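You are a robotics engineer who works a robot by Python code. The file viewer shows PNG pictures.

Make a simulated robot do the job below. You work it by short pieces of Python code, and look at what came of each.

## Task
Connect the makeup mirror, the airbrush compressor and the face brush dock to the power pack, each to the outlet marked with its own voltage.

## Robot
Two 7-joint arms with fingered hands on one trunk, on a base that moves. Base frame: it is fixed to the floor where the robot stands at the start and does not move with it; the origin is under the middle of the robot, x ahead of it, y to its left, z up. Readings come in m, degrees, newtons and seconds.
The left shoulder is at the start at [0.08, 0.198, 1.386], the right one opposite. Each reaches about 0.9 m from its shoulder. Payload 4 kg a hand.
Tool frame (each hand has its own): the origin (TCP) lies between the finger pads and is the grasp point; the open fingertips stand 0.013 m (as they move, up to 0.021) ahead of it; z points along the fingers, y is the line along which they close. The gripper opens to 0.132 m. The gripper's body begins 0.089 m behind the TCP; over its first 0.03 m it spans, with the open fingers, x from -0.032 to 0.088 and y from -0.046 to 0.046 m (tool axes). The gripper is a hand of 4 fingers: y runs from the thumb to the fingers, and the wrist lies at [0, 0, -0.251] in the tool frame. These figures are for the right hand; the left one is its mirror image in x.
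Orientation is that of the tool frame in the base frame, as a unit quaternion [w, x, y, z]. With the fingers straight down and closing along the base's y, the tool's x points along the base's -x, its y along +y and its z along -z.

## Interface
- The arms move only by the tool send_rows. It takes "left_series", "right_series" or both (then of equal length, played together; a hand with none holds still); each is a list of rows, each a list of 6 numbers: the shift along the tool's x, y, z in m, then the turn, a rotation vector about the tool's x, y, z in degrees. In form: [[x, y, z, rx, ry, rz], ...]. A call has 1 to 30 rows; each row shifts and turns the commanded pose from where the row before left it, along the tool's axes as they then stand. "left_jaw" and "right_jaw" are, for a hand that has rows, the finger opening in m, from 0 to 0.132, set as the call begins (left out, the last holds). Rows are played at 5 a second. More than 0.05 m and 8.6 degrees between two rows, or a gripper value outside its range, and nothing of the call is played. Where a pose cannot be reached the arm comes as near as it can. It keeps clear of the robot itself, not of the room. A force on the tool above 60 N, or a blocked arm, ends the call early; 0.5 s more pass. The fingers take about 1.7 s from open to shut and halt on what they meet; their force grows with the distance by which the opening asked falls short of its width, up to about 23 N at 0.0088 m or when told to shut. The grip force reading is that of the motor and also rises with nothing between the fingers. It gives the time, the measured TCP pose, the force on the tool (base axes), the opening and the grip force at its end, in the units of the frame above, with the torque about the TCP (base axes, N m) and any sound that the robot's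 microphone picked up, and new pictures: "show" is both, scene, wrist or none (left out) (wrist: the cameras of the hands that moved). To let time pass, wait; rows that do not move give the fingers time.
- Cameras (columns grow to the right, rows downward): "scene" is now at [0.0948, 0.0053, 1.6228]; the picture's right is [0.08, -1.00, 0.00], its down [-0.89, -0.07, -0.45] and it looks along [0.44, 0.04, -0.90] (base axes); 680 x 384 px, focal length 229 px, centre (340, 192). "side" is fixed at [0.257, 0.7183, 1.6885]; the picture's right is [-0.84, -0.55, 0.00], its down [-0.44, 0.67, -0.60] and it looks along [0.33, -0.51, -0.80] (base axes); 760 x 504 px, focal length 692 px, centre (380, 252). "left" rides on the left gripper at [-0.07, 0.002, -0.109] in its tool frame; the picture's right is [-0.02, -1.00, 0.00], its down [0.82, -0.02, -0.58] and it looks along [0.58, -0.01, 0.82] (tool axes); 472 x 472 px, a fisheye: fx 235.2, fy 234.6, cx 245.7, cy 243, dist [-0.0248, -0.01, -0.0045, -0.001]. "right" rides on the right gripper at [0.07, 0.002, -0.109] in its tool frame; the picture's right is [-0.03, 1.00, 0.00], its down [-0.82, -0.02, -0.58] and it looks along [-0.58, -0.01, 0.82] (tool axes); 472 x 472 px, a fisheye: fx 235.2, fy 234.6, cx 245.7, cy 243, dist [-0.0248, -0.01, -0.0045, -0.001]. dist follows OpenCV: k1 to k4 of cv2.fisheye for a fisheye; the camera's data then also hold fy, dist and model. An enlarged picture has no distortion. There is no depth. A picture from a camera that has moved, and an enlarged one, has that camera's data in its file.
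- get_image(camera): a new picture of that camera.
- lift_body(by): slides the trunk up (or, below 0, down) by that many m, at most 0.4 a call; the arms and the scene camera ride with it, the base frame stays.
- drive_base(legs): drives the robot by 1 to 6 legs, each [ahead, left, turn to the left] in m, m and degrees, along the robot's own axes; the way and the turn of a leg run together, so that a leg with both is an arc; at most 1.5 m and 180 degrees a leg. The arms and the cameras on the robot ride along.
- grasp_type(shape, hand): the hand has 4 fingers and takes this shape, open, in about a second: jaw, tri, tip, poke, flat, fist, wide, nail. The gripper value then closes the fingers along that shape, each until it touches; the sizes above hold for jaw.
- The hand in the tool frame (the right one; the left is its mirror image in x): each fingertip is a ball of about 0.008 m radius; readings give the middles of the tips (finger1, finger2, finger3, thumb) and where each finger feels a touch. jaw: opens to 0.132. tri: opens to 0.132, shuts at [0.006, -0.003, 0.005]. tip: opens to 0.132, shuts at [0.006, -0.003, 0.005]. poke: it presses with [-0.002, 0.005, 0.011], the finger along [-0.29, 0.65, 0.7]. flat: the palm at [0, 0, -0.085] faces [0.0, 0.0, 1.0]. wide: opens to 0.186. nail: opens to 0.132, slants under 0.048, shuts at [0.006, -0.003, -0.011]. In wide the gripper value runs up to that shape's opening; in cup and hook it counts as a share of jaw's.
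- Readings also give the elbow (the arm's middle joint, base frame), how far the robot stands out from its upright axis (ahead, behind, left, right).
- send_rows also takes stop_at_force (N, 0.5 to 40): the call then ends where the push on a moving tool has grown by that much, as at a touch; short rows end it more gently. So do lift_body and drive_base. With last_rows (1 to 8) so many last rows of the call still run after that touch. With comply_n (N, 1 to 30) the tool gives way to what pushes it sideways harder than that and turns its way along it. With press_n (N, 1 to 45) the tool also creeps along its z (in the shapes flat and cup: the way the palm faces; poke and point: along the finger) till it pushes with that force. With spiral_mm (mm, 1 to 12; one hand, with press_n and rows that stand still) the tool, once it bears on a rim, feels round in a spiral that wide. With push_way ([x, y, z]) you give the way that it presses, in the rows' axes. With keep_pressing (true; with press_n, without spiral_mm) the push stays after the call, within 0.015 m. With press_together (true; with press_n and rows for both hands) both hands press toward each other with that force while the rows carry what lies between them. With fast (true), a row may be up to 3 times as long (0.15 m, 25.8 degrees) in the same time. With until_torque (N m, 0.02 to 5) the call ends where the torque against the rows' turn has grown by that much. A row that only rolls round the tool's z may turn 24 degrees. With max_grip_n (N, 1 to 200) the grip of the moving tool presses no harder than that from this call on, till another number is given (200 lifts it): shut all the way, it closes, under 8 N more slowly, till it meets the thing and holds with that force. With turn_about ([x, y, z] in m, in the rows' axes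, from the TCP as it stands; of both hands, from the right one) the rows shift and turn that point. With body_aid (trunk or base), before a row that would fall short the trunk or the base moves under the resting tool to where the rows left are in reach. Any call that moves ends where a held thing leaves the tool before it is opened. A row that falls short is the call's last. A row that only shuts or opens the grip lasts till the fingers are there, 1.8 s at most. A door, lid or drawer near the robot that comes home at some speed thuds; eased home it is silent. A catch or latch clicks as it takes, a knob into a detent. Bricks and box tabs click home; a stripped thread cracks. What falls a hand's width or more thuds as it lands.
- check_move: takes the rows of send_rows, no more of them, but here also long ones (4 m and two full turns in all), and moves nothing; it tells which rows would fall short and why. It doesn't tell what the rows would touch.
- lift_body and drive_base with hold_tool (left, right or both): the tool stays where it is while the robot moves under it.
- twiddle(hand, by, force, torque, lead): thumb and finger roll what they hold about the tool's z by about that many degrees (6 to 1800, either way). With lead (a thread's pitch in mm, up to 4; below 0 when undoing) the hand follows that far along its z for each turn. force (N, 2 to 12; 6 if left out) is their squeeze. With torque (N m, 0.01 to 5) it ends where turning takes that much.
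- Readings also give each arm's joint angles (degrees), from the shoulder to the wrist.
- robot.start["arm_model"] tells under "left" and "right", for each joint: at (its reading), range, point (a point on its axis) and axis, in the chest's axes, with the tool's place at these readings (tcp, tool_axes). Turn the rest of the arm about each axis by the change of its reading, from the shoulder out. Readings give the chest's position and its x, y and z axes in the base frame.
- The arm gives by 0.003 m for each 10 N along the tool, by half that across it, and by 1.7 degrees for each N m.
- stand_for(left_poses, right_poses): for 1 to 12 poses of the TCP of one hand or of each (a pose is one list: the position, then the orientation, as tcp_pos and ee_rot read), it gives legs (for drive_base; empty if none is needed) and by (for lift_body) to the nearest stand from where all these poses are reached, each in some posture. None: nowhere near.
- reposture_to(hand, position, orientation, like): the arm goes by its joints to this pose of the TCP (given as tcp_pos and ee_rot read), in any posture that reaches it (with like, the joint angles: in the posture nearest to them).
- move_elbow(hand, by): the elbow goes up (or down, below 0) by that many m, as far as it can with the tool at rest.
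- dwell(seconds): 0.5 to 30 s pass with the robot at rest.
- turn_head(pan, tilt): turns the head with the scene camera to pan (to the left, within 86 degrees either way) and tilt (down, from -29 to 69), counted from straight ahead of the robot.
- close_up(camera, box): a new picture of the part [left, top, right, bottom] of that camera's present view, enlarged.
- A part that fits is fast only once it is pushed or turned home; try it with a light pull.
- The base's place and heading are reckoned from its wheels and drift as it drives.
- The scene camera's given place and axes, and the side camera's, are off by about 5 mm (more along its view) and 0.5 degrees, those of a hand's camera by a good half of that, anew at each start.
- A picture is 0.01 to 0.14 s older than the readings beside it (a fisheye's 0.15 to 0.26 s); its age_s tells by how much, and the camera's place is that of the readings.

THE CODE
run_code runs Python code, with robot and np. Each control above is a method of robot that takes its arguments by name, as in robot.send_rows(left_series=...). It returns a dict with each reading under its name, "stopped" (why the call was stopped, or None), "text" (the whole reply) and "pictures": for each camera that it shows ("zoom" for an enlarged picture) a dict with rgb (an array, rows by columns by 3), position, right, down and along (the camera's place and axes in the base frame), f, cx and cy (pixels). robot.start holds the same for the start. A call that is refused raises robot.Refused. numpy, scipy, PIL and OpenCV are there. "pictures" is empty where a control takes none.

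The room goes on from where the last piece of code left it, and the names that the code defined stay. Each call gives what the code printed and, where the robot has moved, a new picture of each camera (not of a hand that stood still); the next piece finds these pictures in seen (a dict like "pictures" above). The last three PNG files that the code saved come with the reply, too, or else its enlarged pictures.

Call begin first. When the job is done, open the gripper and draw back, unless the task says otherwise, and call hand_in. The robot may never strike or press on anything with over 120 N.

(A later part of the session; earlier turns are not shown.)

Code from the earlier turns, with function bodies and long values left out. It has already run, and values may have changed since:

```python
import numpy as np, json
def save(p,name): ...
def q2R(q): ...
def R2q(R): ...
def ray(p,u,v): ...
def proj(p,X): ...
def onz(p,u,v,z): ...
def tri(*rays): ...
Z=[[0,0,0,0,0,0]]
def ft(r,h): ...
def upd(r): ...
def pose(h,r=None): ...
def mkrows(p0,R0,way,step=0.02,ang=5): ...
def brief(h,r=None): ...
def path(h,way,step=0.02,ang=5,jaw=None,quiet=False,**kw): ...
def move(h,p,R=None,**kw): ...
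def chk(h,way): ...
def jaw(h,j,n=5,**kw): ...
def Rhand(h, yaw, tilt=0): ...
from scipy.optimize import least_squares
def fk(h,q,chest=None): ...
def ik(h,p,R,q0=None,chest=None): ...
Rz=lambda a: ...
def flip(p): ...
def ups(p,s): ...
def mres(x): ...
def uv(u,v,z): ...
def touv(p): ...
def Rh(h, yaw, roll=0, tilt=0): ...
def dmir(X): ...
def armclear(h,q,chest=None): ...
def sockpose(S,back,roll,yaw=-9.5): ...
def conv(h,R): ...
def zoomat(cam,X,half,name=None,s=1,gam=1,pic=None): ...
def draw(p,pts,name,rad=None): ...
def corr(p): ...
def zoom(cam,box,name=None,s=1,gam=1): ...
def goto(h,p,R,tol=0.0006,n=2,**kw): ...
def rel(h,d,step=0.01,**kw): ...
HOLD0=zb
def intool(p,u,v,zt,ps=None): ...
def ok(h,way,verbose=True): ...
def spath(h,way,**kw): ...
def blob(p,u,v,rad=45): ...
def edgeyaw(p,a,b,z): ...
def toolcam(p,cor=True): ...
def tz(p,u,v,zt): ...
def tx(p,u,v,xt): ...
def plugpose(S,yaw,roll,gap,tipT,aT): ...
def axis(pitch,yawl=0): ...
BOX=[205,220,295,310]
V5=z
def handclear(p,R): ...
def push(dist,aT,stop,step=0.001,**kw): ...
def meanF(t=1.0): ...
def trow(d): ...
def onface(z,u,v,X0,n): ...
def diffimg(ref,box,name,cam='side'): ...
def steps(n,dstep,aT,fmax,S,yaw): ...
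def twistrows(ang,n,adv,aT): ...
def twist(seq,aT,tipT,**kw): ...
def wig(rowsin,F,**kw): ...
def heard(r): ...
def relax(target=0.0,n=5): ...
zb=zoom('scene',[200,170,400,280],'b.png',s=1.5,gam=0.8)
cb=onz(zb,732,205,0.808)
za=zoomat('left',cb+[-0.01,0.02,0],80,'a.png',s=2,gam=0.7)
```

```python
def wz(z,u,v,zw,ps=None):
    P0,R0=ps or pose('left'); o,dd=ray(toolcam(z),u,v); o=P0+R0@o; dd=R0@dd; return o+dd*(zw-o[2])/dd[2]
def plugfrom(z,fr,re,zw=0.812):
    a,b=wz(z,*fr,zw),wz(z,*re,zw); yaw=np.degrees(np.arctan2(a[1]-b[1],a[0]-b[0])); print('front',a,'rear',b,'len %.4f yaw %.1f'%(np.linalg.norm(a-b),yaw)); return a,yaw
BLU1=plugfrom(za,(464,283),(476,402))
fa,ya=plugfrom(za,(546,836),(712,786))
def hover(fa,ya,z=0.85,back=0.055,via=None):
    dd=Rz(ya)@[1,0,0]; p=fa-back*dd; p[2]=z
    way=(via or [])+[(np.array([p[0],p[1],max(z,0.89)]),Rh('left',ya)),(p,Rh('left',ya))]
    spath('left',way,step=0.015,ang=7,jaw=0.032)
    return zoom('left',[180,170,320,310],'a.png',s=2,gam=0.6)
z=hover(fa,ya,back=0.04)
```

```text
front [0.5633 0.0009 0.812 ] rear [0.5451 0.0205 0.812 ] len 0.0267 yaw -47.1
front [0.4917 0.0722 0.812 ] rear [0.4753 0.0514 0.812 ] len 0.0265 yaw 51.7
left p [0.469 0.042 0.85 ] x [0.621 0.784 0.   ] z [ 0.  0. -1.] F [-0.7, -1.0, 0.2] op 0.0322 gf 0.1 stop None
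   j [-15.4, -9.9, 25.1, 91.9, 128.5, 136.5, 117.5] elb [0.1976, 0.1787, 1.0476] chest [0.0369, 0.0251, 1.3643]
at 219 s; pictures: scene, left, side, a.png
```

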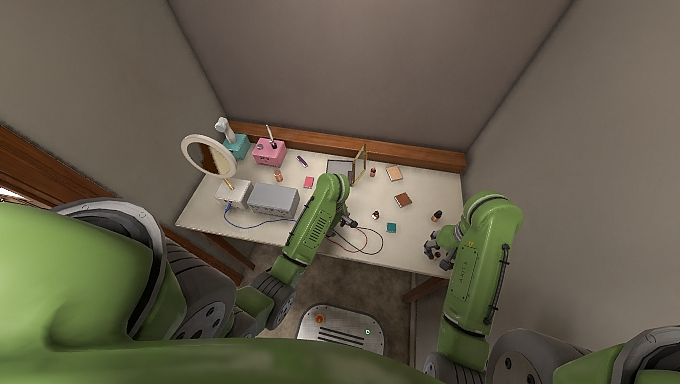

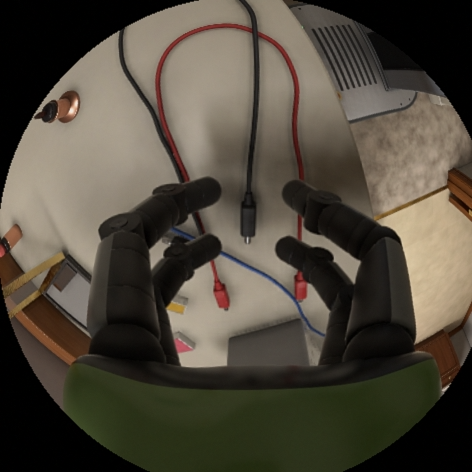

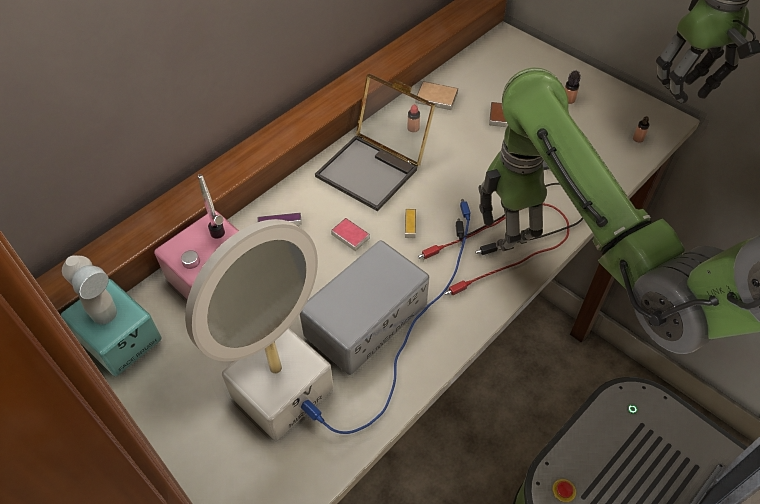

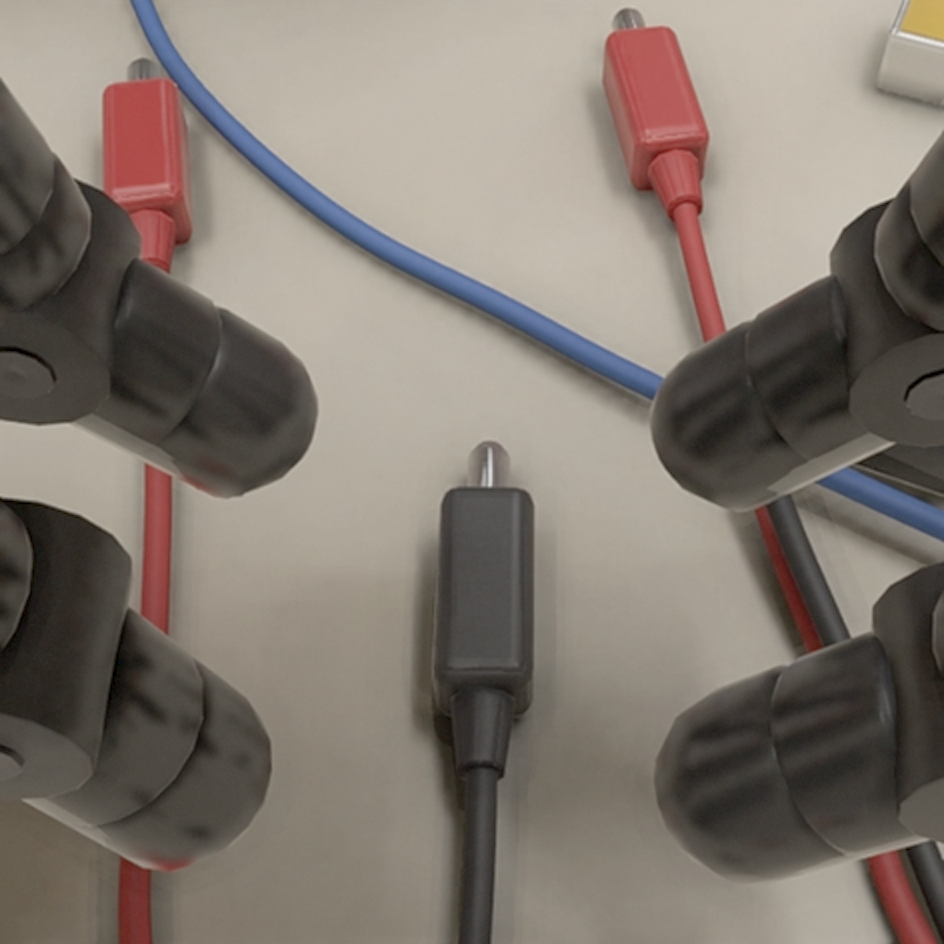

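```python
GB=[180,170,320,310]
def descend(fa,ya,xf=0.0372):
    dd=Rz(ya)@[1,0,0]; p=fa-xf*dd; p[2]=0.821
    path('left',[(p,Rh('left',ya,0,-0.7))],step=0.01,quiet=True)
    r=upd(robot.send_rows(left_series=[[0,0,0.0012,0,0,0]]*12,stop_at_force=2.5)); brief('left')
    return zoom('left',GB,'a.png',s=2,gam=0.6)
fa,ya=plugfrom(z,(488,490),(481,680))
z=descend(fa,ya)
```

```text
front [0.4888 0.067  0.812 ] rear [0.4729 0.047  0.812 ] len 0.0255 yaw 51.6
left p [0.4649 0.0387 0.8146] x [ 0.622  0.783 -0.005] z [ 0.002 -0.008 -1.   ] F [-0.3, -0.5, 2.2] op 0.0323 gf 0.0 stop stopped in row 7 (left hand): the force on the tool changed by as much as was asked; the commanded pose now lies on the row's line, as far along as the tool got
   j [-15.9, -7.8, 18.9, 91.8, 134.2, 128.7, 123.3] elb [0.1956, 0.183, 1.035] chest [0.0369, 0.0261, 1.3579]
   >> left_touch: [-, -, [0.02, -0.0224, 0.0144], -]
at 222 s; pictures: scene, left, side, a.png
```

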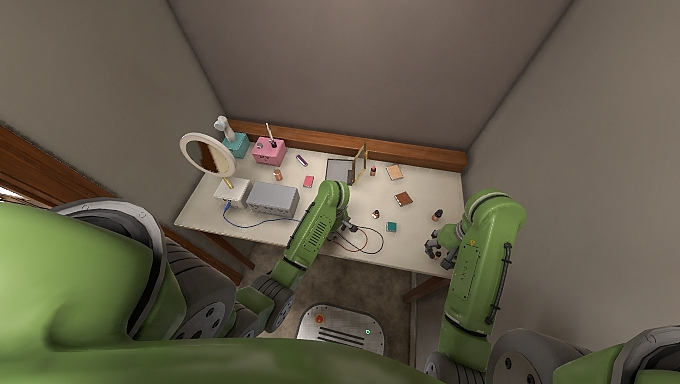

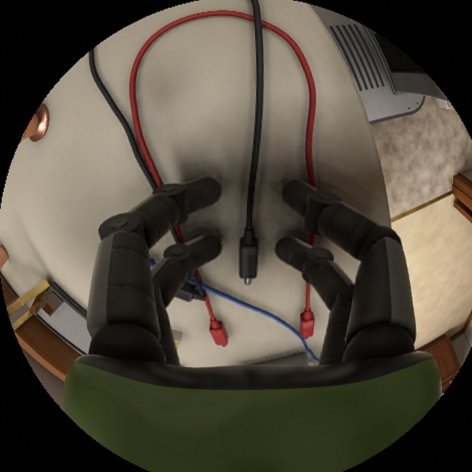

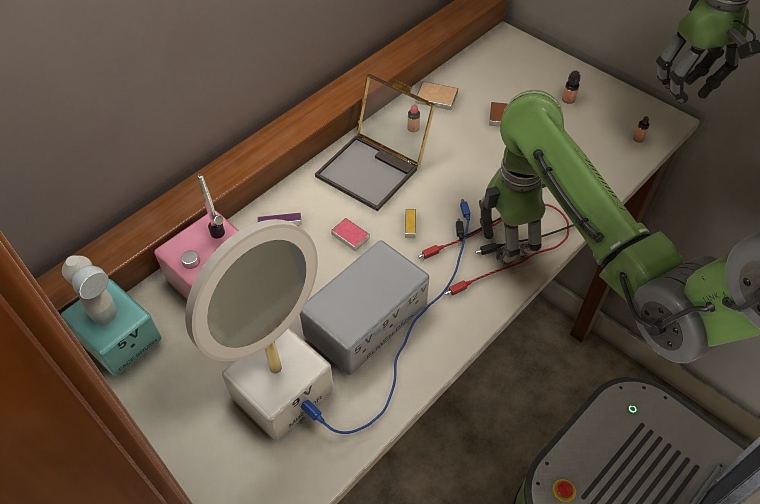

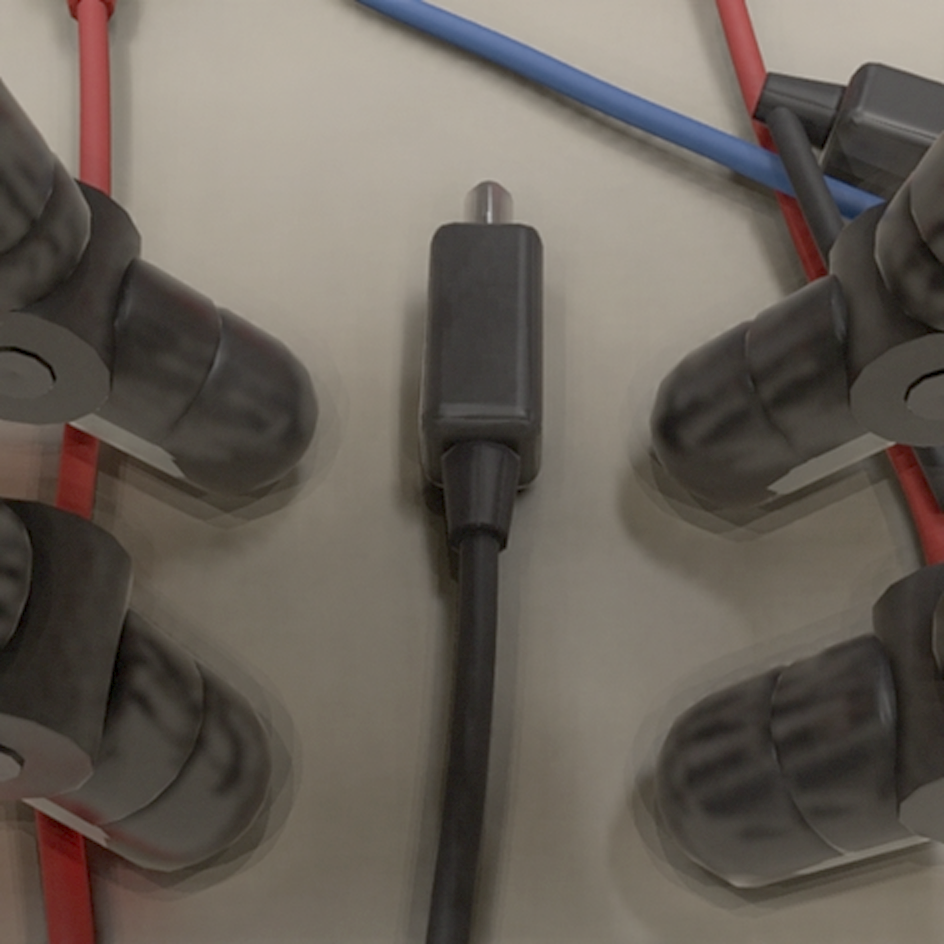

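```python
def grab(dx=0,dy=0,lift=0.03):
    if dx or dy: upd(robot.send_rows(left_series=[[0,0,-0.0008,0,0,0],[dx,dy,0,0,0,0],[0,0,0,0,0,0],[0,0,0.0008,0,0,0]]))
    r=jaw('left',0.0,n=7); brief('left'); print(ft(r,'left').tolist())
    r=upd(robot.send_rows(left_series=[[0,0,-lift/5,0,0,0]]*5)); brief('left')
    return zoom('left',BOX,'a.png',s=2,gam=0.6)
H2=grab(0.0035)
```

```text
left p [0.469  0.0407 0.8141] x [ 0.622  0.783 -0.005] z [ 0.002 -0.008 -1.   ] F [-1.2, -0.3, 1.4] op 0.0002 gf 23.6 stop None
   j [-15.2, -7.7, 19.0, 91.6, 134.3, 128.6, 122.8] elb [0.194, 0.183, 1.0314] chest [0.0372, 0.0262, 1.3578]
   >> left_touch: [-, [0.0177, 0.0067, 0.0041], [0.0192, -0.006, 0.0034], -]
[[-0.0179, 0.0065, 0.0061], [0.0183, 0.0108, 0.0042], [0.0176, -0.0102, 0.0038], [-0.0177, 0.0007, 0.0045]]
left p [0.467  0.0406 0.8436] x [ 0.621  0.784 -0.01 ] z [-0.005 -0.009 -1.   ] F [1.0, 0.2, -0.2] op 0.0002 gf 22.9 stop None
   j [-15.1, -8.7, 23.2, 94.2, 126.8, 139.8, 115.0] elb [0.201, 0.1782, 1.0323] chest [0.0371, 0.027, 1.3523]
   >> left_touch: [-, [0.019, 0.006, 0.0036], [0.0182, -0.0059, 0.0042], -]
at 228 s; pictures: scene, left, side, a.png
```

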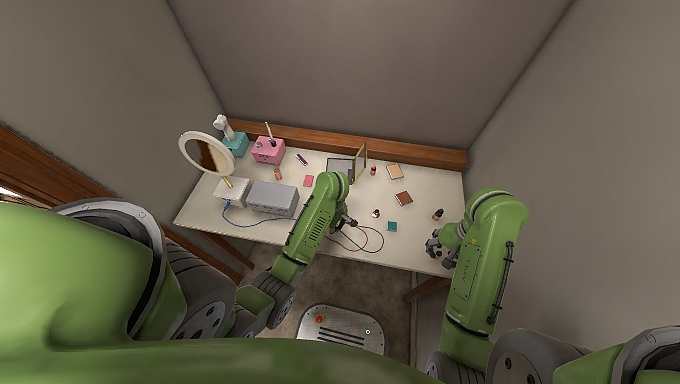

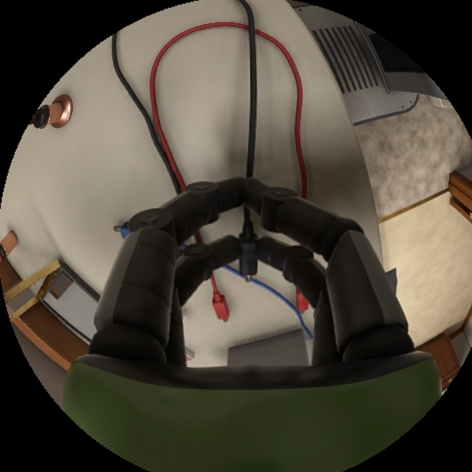

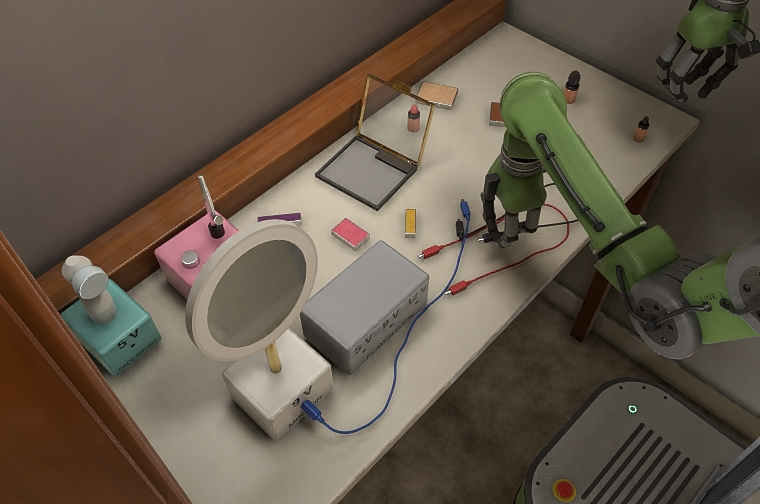

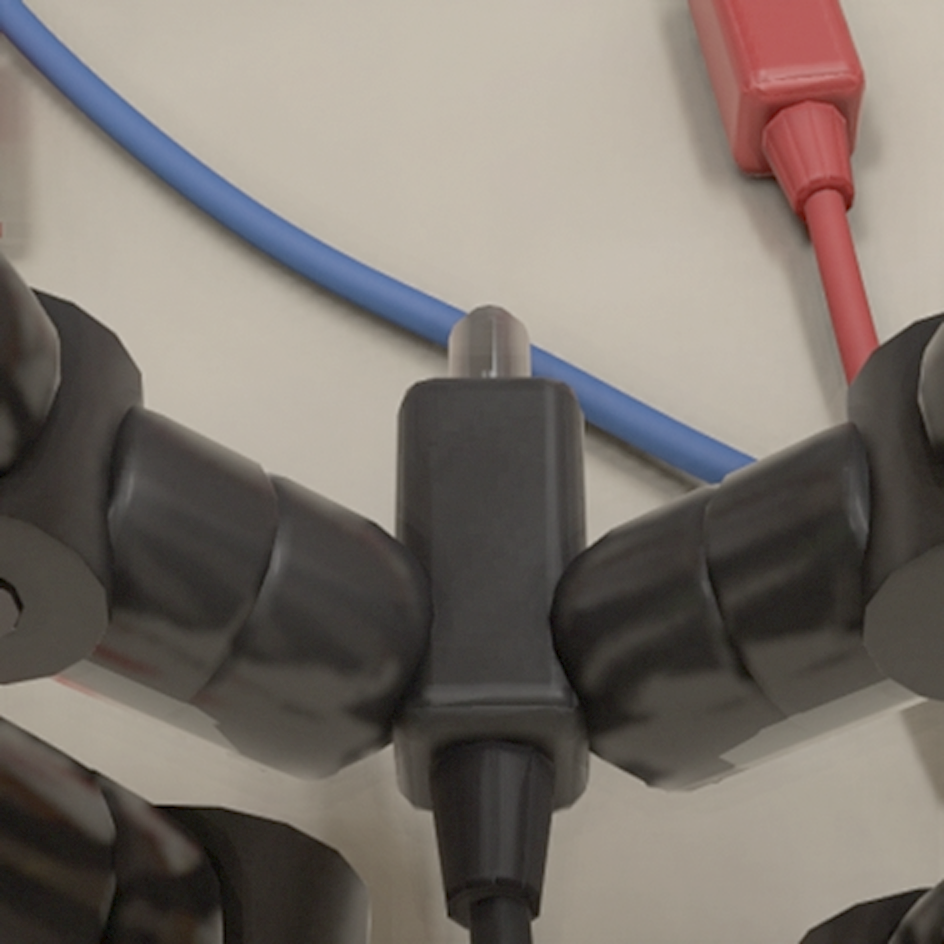

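```python
def plugrows(z,s,th,dims,ecc=0.0042):
    Lb,Lp,Lt,hh=dims; T=toolcam(z); c,sn=np.cos(np.radians(th)),np.sin(np.radians(th))
    def P(a,b): # a along the axis from the front face, b downward
        a=a+s; b=b+ecc; return np.array([0.018+a*c+b*sn,0,0.004-a*sn+b*c])
    an=np.linspace(0,2*np.pi,90)
    def circ(a,b,r): return [proj(T,P(a+r*np.cos(t),b+r*np.sin(t)))[1] for t in an]
    e=0.0015
    return np.array([min(circ(Lp-0.003,0,0.003)),min(circ(-e,-hh+e,e)),max(circ(-Lb+e,hh-e,e)),proj(T,P(-Lb-Lt,-0.0028))[1]]),P
def res(x):
    return np.r_[(plugrows(HOLD0,x[0],0,x[2:6])[0]-[211.5,265.5,547,610])*1.5,plugrows(H2,x[1],0.4,x[2:6])[0]-[306,378,807,893],(x[5]-0.006)*3000]
s=least_squares(res,[0.017,0.02,0.026,0.013,0.01,0.006],x_scale=0.001); print(s.x,s.fun); DIMS=s.x[2:6]
def plugfit(z,rows,cols=None):
    rows=np.array([np.nan if v is None else v for v in rows],float); m=~np.isnan(rows)
    f=least_squares(lambda x:np.r_[(plugrows(z,x[0],x[1],DIMS,x[2])[0]-rows)[m],(x[2]-0.0042)*5000],[0.018,0,0.0042],x_scale=[0.001,1,0.001])
    P=plugrows(z,f.x[0],f.x[1],DIMS,f.x[2])[1]; tip=P(DIMS[1],0); tail=P(-DIMS[0]-DIMS[2],0)
    if cols:
        T=toolcam(z)
        for X,cc in ((tip,cols[0]),(tail,cols[1])): X[1]+=(cc-proj(T,X)[0])*((X-T['position'])@T['along'])/T['f']
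    a=(tip-tail)/np.linalg.norm(tip-tail); print('slide %.4f pitch %.1f ecc %.4f'%tuple(f.x),'res',f.fun.round(1),'tip',tip,'axis',a); return tip,a
plugfit(V5,[298,400,857,None])
tipT,aT=plugfit(H2,[306,378,807,893],(490,492))
way=[(np.array([0.46,0.06,0.90]),Rh('left',45)),(np.array([0.44,0.18,0.90]),Rh('left',15)),(np.array([0.44,0.28,0.88]),Rh('left',-9)),(np.array([0.455,0.35,0.855]),Rh('left',-9.5))]
print(ok('left',way))
```

```text
[0.0183 0.0219 0.0278 0.0107 0.0109 0.0058] [ 10.653    4.5288  -2.9276  -7.9822 -10.1508  -4.32     2.8088   7.6756
  -0.5678]
slide 0.0179 pitch 8.3 ecc 0.0043 res [ 0.4 -1.   0.6  0.4] tip [0.0469 0.     0.0041] axis [ 0.9895  0.     -0.1446]
slide 0.0223 pitch -1.5 ecc 0.0043 res [-0.8  0.1  1.6 -1.   0.4] tip [ 0.0509 -0.0008  0.0091] axis [ 0.999  -0.0348  0.0265]
True
at 231 s; pictures: scene, side
```

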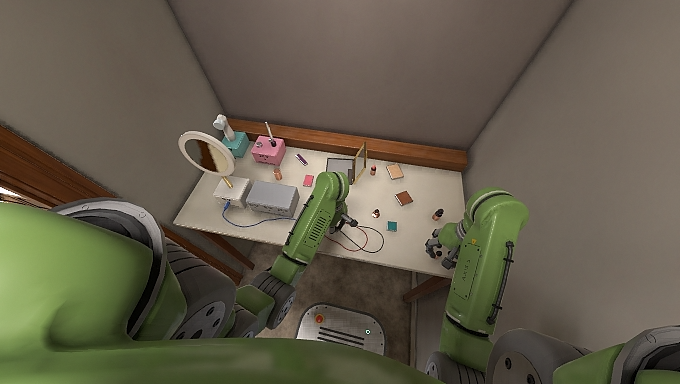

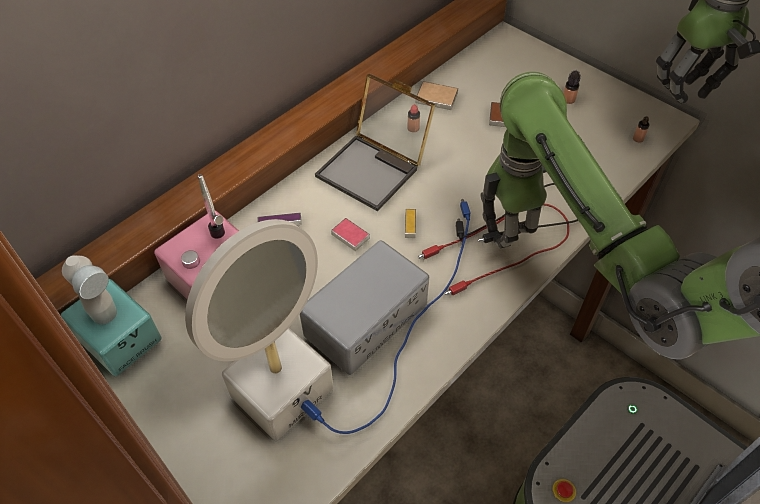

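```python
spath('left',way,step=0.01,ang=5)
z=zoom('left',[180,220,320,360],'a.png',s=2,gam=0.6); Vp=z
zb=zoom('scene',[210,170,410,280],'b.png',s=1.5,gam=0.8)
```

```text
left p [0.4549 0.3492 0.8558] x [ 0.987 -0.161 -0.002] z [-0.002  0.004 -1.   ] F [-0.4, -0.2, -0.2] op 0.0002 gf 23.4 stop None
   j [37.8, -24.6, 47.8, 82.6, 130.2, 133.8, 5.3] elb [0.181, 0.2203, 1.06] chest [0.0362, 0.0266, 1.353]
   >> left_touch: [-, [0.0178, 0.0057, 0.0044], [0.0184, -0.006, 0.0039], -]
at 244 s; pictures: scene, left, side, a.png, b.png
```

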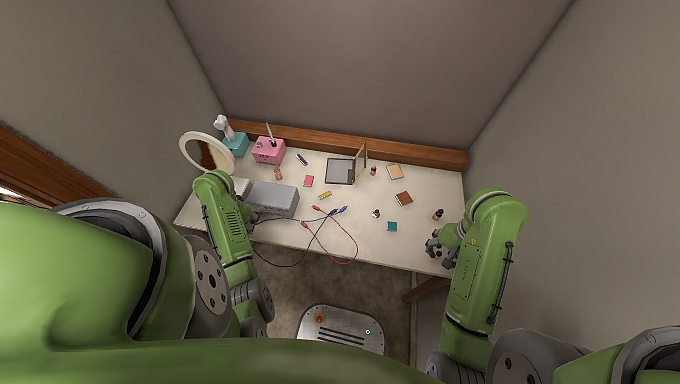

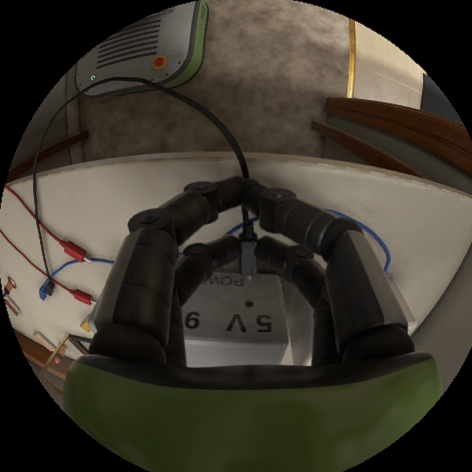

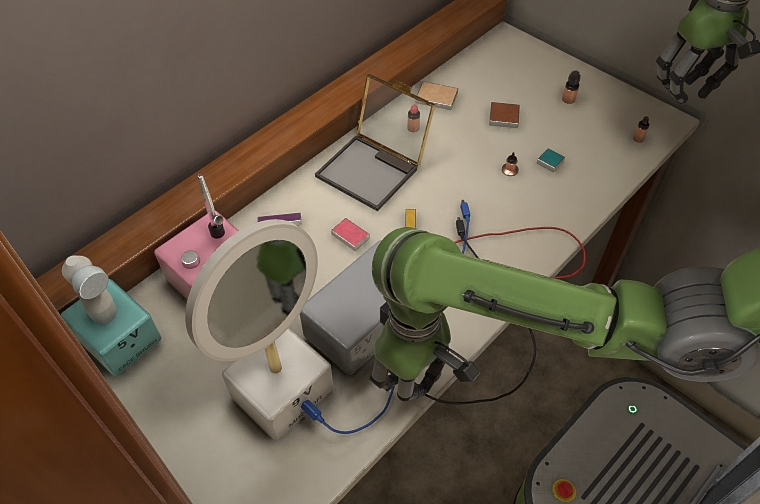

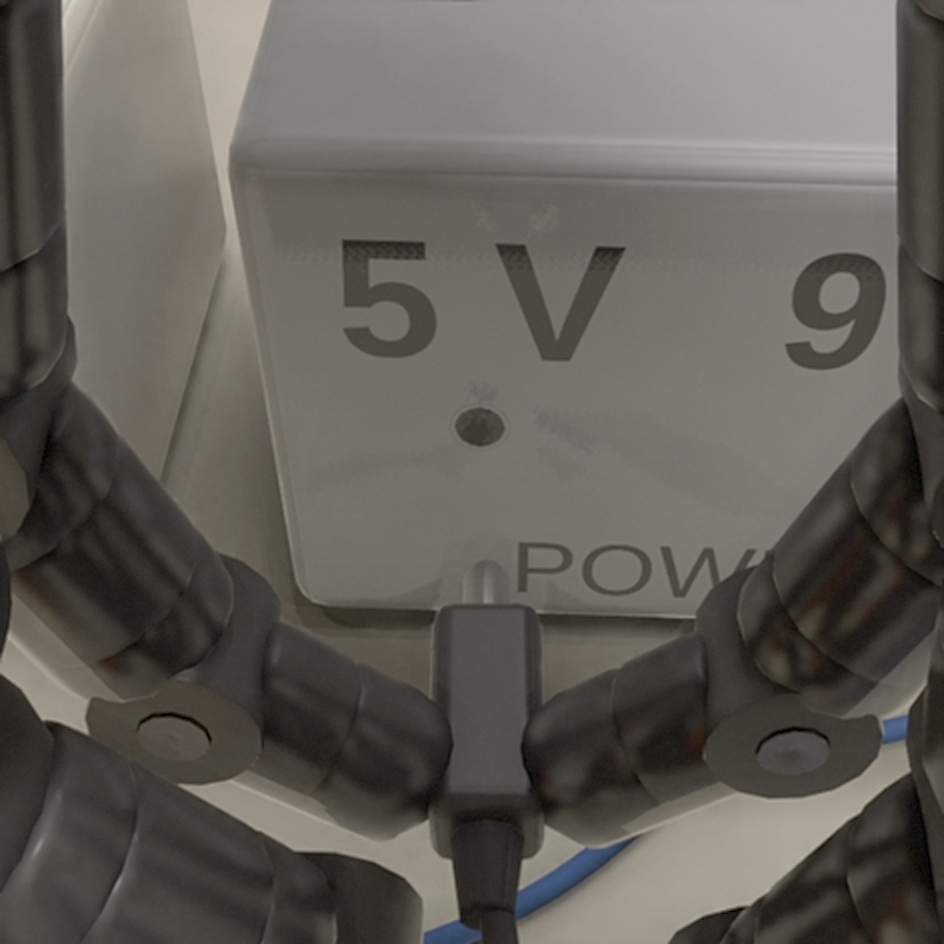

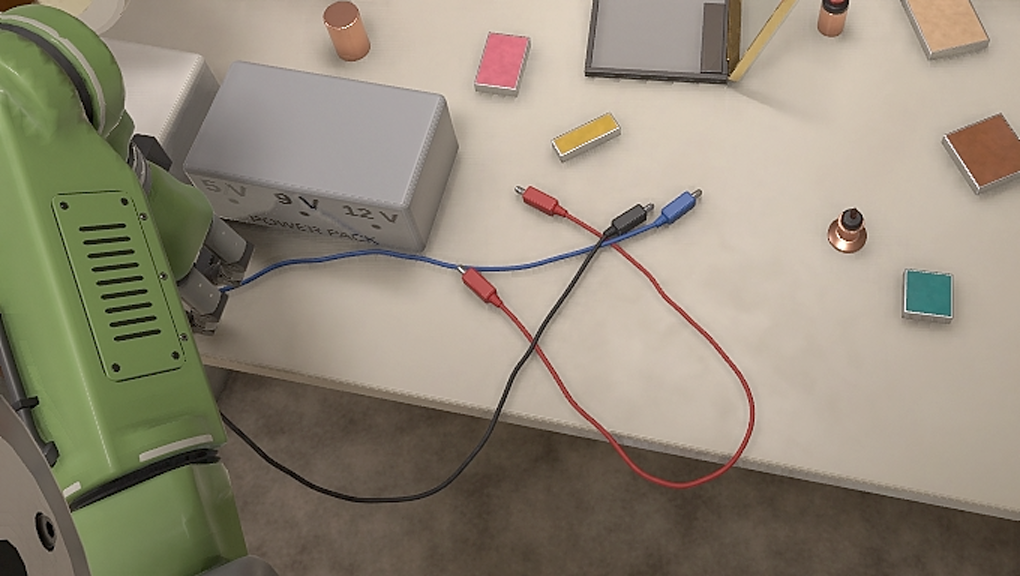

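```python
def faceinfo(z,hole,e1,e2,ze):
    a,b=wz(z,*e1,ze),wz(z,*e2,ze); dd=a-b; yaw=np.degrees(np.arctan2(-dd[0],dd[1])); n=Rz(yaw)@[1,0,0]
    P0,R0=pose('left'); o,d_=ray(toolcam(z),*hole); o=P0+R0@o; d_=R0@d_
    print('yaw %.1f'%yaw,'hole on that plane',o+d_*((a-o)@n)/(d_@n),'hole at z .838',wz(z,*hole,0.838)); return yaw
b=blob(Vp,480,426); print(b)
faceinfo(Vp,b[:2],(320,603),(690,617),0.801)
faceinfo(Vp,b[:2],(260,172),(890,188),0.868)
z=zoom('left',BOX,'a.png',s=2,gam=0.5)
```

```text
(np.float64(479.31258941344777), np.float64(426.7989985693848), np.int32(48), np.int32(39))
yaw -11.0 hole on that plane [0.5411 0.3382 0.8381] hole at z .838 [0.5413 0.3381 0.838 ]
yaw -10.8 hole on that plane [0.5531 0.3368 0.8281] hole at z .838 [0.5413 0.3381 0.838 ]
at 244 s; pictures: a.png
```

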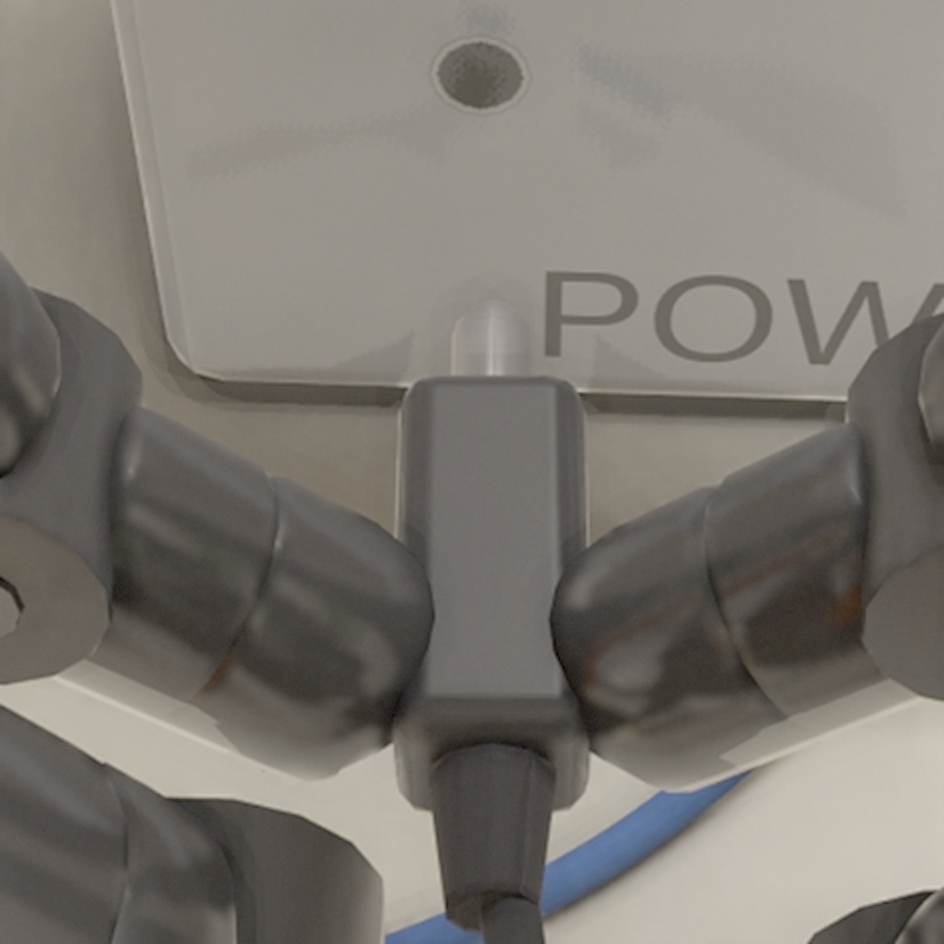

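```python
tipT,aT=plugfit(z,[299,376,808,893],(491,492))
S5=np.array([0.5412,0.3381,0.838]); YP=-11.0
for ro in (-10,0,5,20): print(ro,handclear(*plugpose(S5,YP,ro,-0.016,tipT,aT)))
def lineup(S,yaw,roll,gap=0.007):
    spath('left',[plugpose(S,yaw,roll,gap+0.01,tipT,aT),plugpose(S,yaw,roll,gap,tipT,aT)],step=0.006,ang=3)
    upd(robot.send_rows(left_series=Z*2))
    z=zoom('left',BOX,'a.png',s=2,gam=0.5); T=toolcam(z); e=proj(T,tipT+gap*aT); b=blob(z,*e,70)
    print('expected',e,'blob',b,'offset',onface(z,b[0],b[1],tipT+gap*aT,aT)-(tipT+gap*aT)); return z
z=lineup(S5,YP,8)
```

```text
slide 0.0222 pitch -0.8 ecc 0.0042 res [ 1.1 -1.2 -0.6  0.6  0.1] tip [ 0.0509 -0.0007  0.0087] axis [ 0.9994 -0.0333  0.0132]
-10 [0.013 0.031 0.023 0.015 0.119]
0 [0.023 0.036 0.029 0.018 0.124]
5 [0.033 0.042 0.035 0.026 0.127]
20 [0.071 0.066 0.064 0.065 0.14 ]
left p [0.4859 0.3519 0.8478] x [ 0.974 -0.226  0.015] z [ 0.045  0.127 -0.991] F [0.1, -0.7, -0.3] op 0.0002 gf 22.6 stop None
   j [31.6, -21.4, 42.9, 83.3, 130.6, 124.0, 12.6] elb [0.1855, 0.2168, 1.0543] chest [0.0365, 0.0266, 1.353]
   >> left_touch: [-, [0.019, 0.0062, 0.0044], [0.0183, -0.0058, 0.0033], -]
expected [490.8925 244.0281] blob (np.float64(490.1309523809524), np.float64(248.60119047619048), np.int32(63), np.int32(28)) offset [-0.     -0.0001  0.0004]
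at 246 s; pictures: scene, left, side, a.png
```

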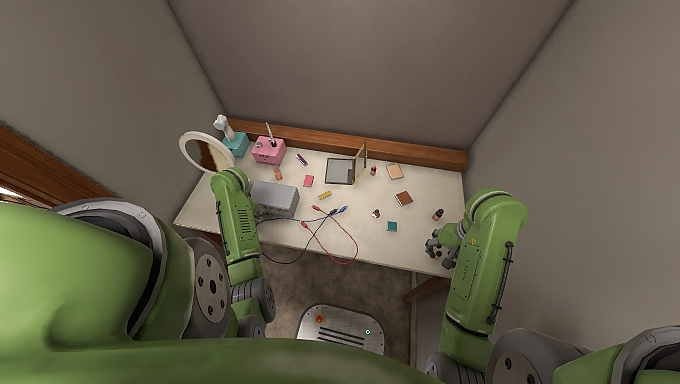

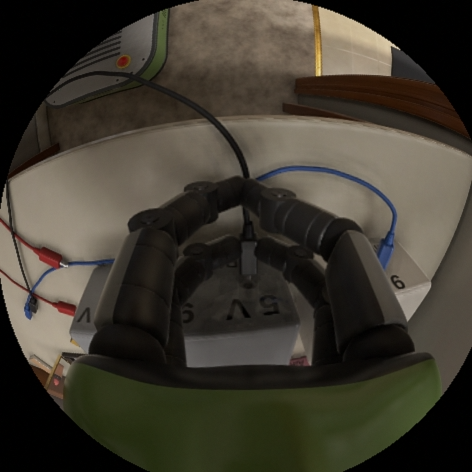

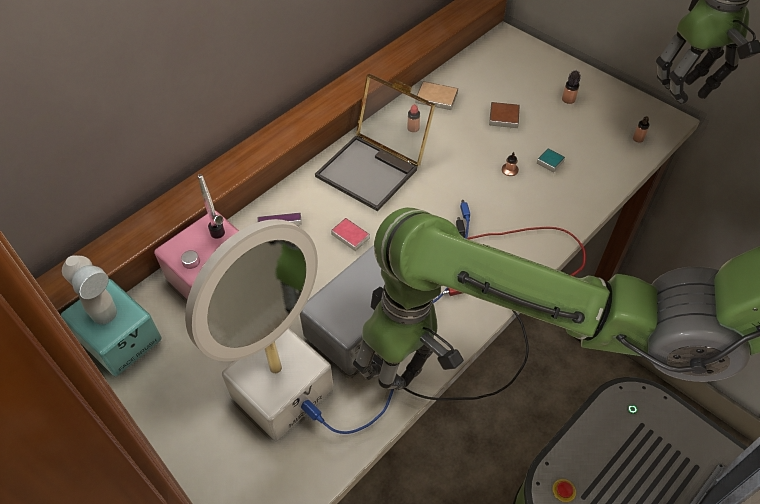

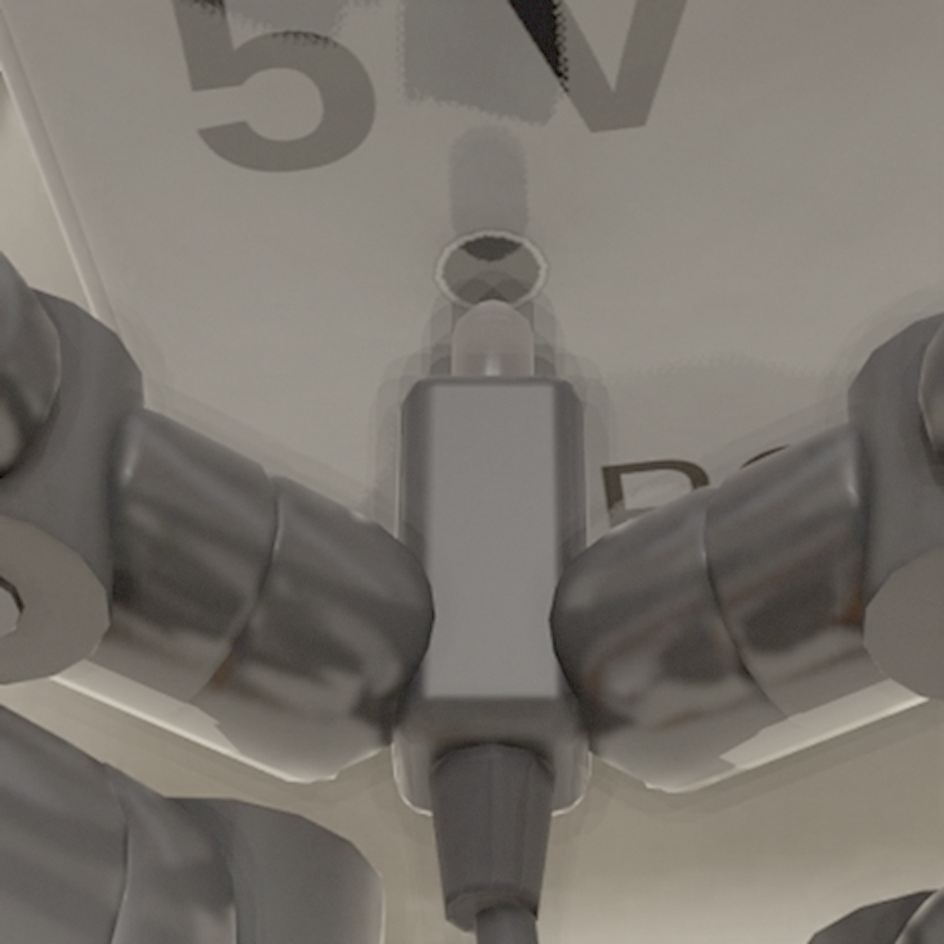

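```python
PREF=zoom('side',[290,230,450,390],None)
trow([0,-0.0001,-0.0012])
z=zoom('left',BOX,'a.png',s=2,gam=0.5)
push(0.012,aT,3.5,step=0.001); meanF()
z=zoom('left',BOX,'b.png',s=2,gam=0.5)
```

```text
moved [ 0.0053 -0.0004  0.0001] F tool [-1.1111 -0.6987  0.5807]
left p [0.4908 0.3477 0.8474] x [ 0.974 -0.224  0.017] z [ 0.047  0.127 -0.991] F [-0.9, 1.0, -0.5] op 0.0002 gf 23.2 stop stopped in row 9 (left hand): the force on the tool changed by as much as was asked; the commanded pose now lies on the row's line, as far along as the tool got
   j [31.0, -20.5, 42.7, 82.6, 130.5, 124.1, 13.2] elb [0.1905, 0.216, 1.0535] chest [0.0364, 0.0268, 1.353]
   >> left_touch: [-, [0.0181, 0.0068, 0.0042], [0.0195, -0.0058, 0.004], -]
mean F tool [-0.4845 -0.7773  0.2385]
at 250 s; pictures: scene, left, side, a.png, b.png
```

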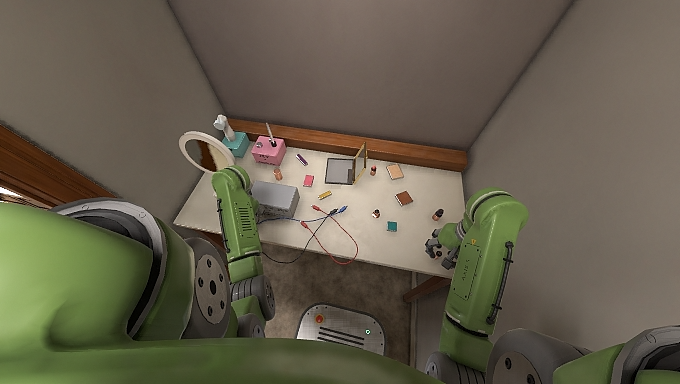

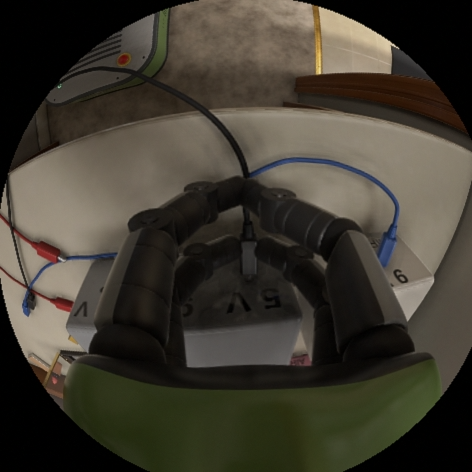

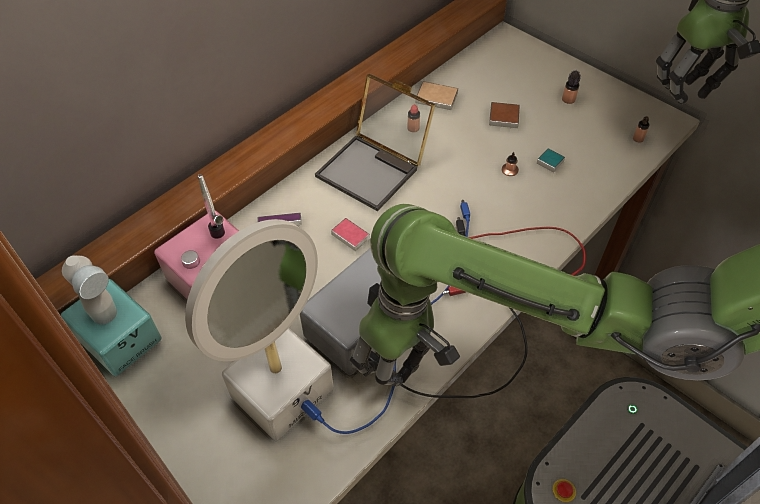

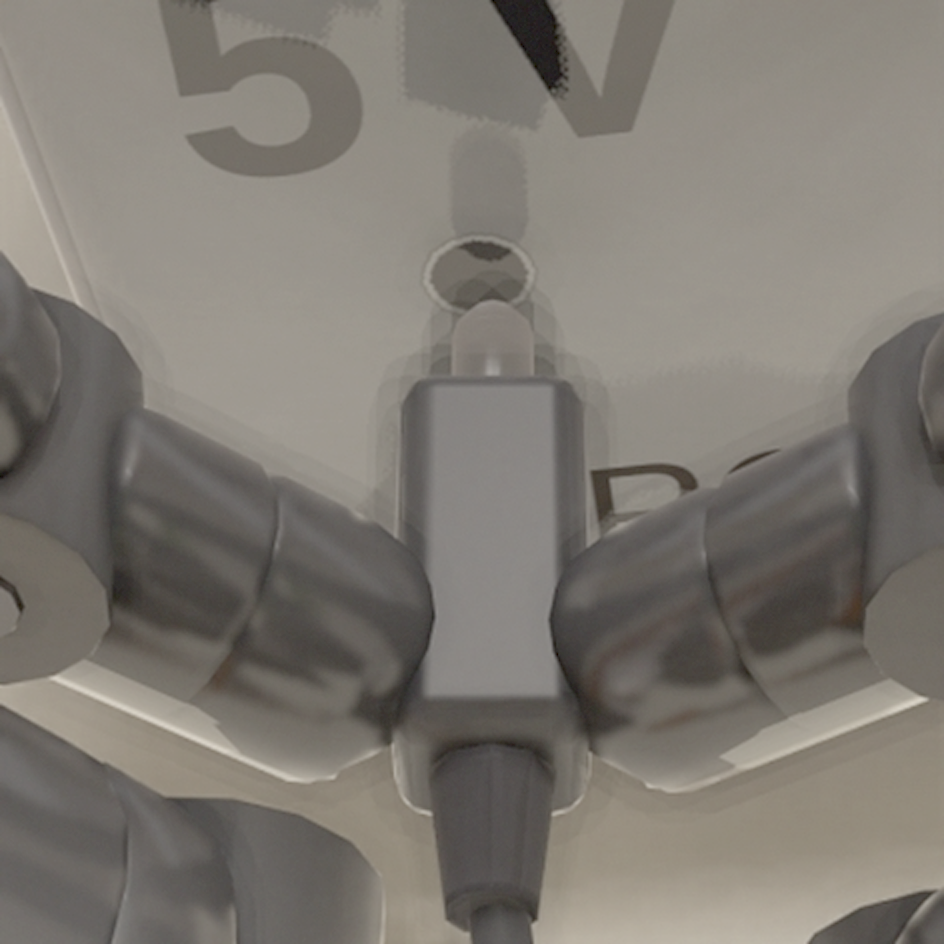

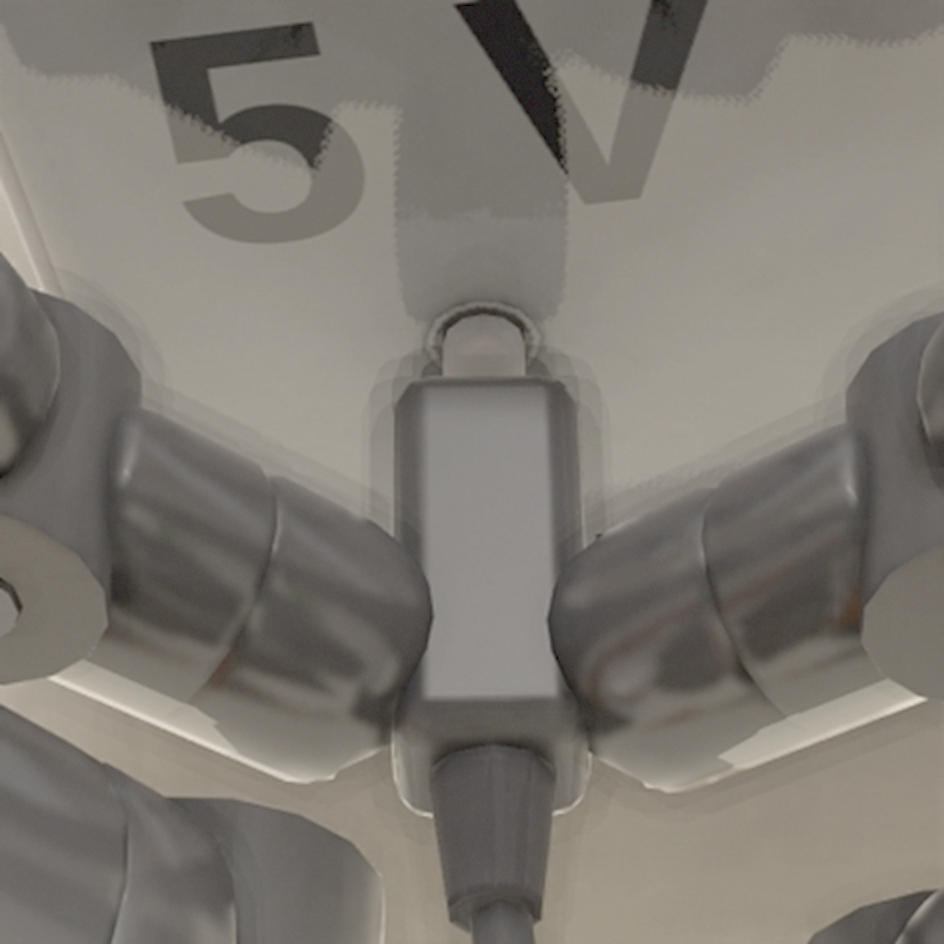

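```python
def twist(seq,aT,tipT,nz=2,**kw):
    rows=[]
    for ang,n,adv in seq: rows+=twistrows(ang,n,adv,aT)
    r=upd(robot.send_rows(left_series=rows+Z*nz,turn_about=[float(x) for x in tipT],**kw))
    P0,R0=pose('left'); F=R0.T@np.array(r.get('left_mean force',r['left_wrist_force']))
    print('tip',P0+R0@tipT,'F',F.round(1),r['stopped'],heard(r)); return r
def seat(F=10.5,lo=-12,hi=12,bouts=3,cyc=2):
    n=lambda a:int(np.ceil(abs(a)/8.3))
    for i in range(bouts):
        seq=[(lo,n(lo),0)]+[(hi-lo,n(hi-lo),0),(lo-hi,n(hi-lo),0)]*(cyc-1)+[(hi-lo,n(hi-lo),0),(-hi,n(hi),0)]
        r=twist(seq,aT,tipT,press_n=F,push_way=[float(x) for x in aT])
        if any('snap' in l for l in heard(r)) or r['stopped']: return r
    return r
trow([0,-0.0006,0])
r=seat(bouts=2)
z=zoom('left',BOX,'a.png',s=2,gam=0.5)
diffimg(PREF,[290,230,450,390],'b.png')
```

```text
tip [0.5513 0.3368 0.8396] F [-6.6 -0.9 -0.9] None []
tip [0.5581 0.3361 0.8403] F [-7.5 -2.8 -1.4] None ['heard: snap']
at 257 s; pictures: scene, left, side, a.png, b.png
```

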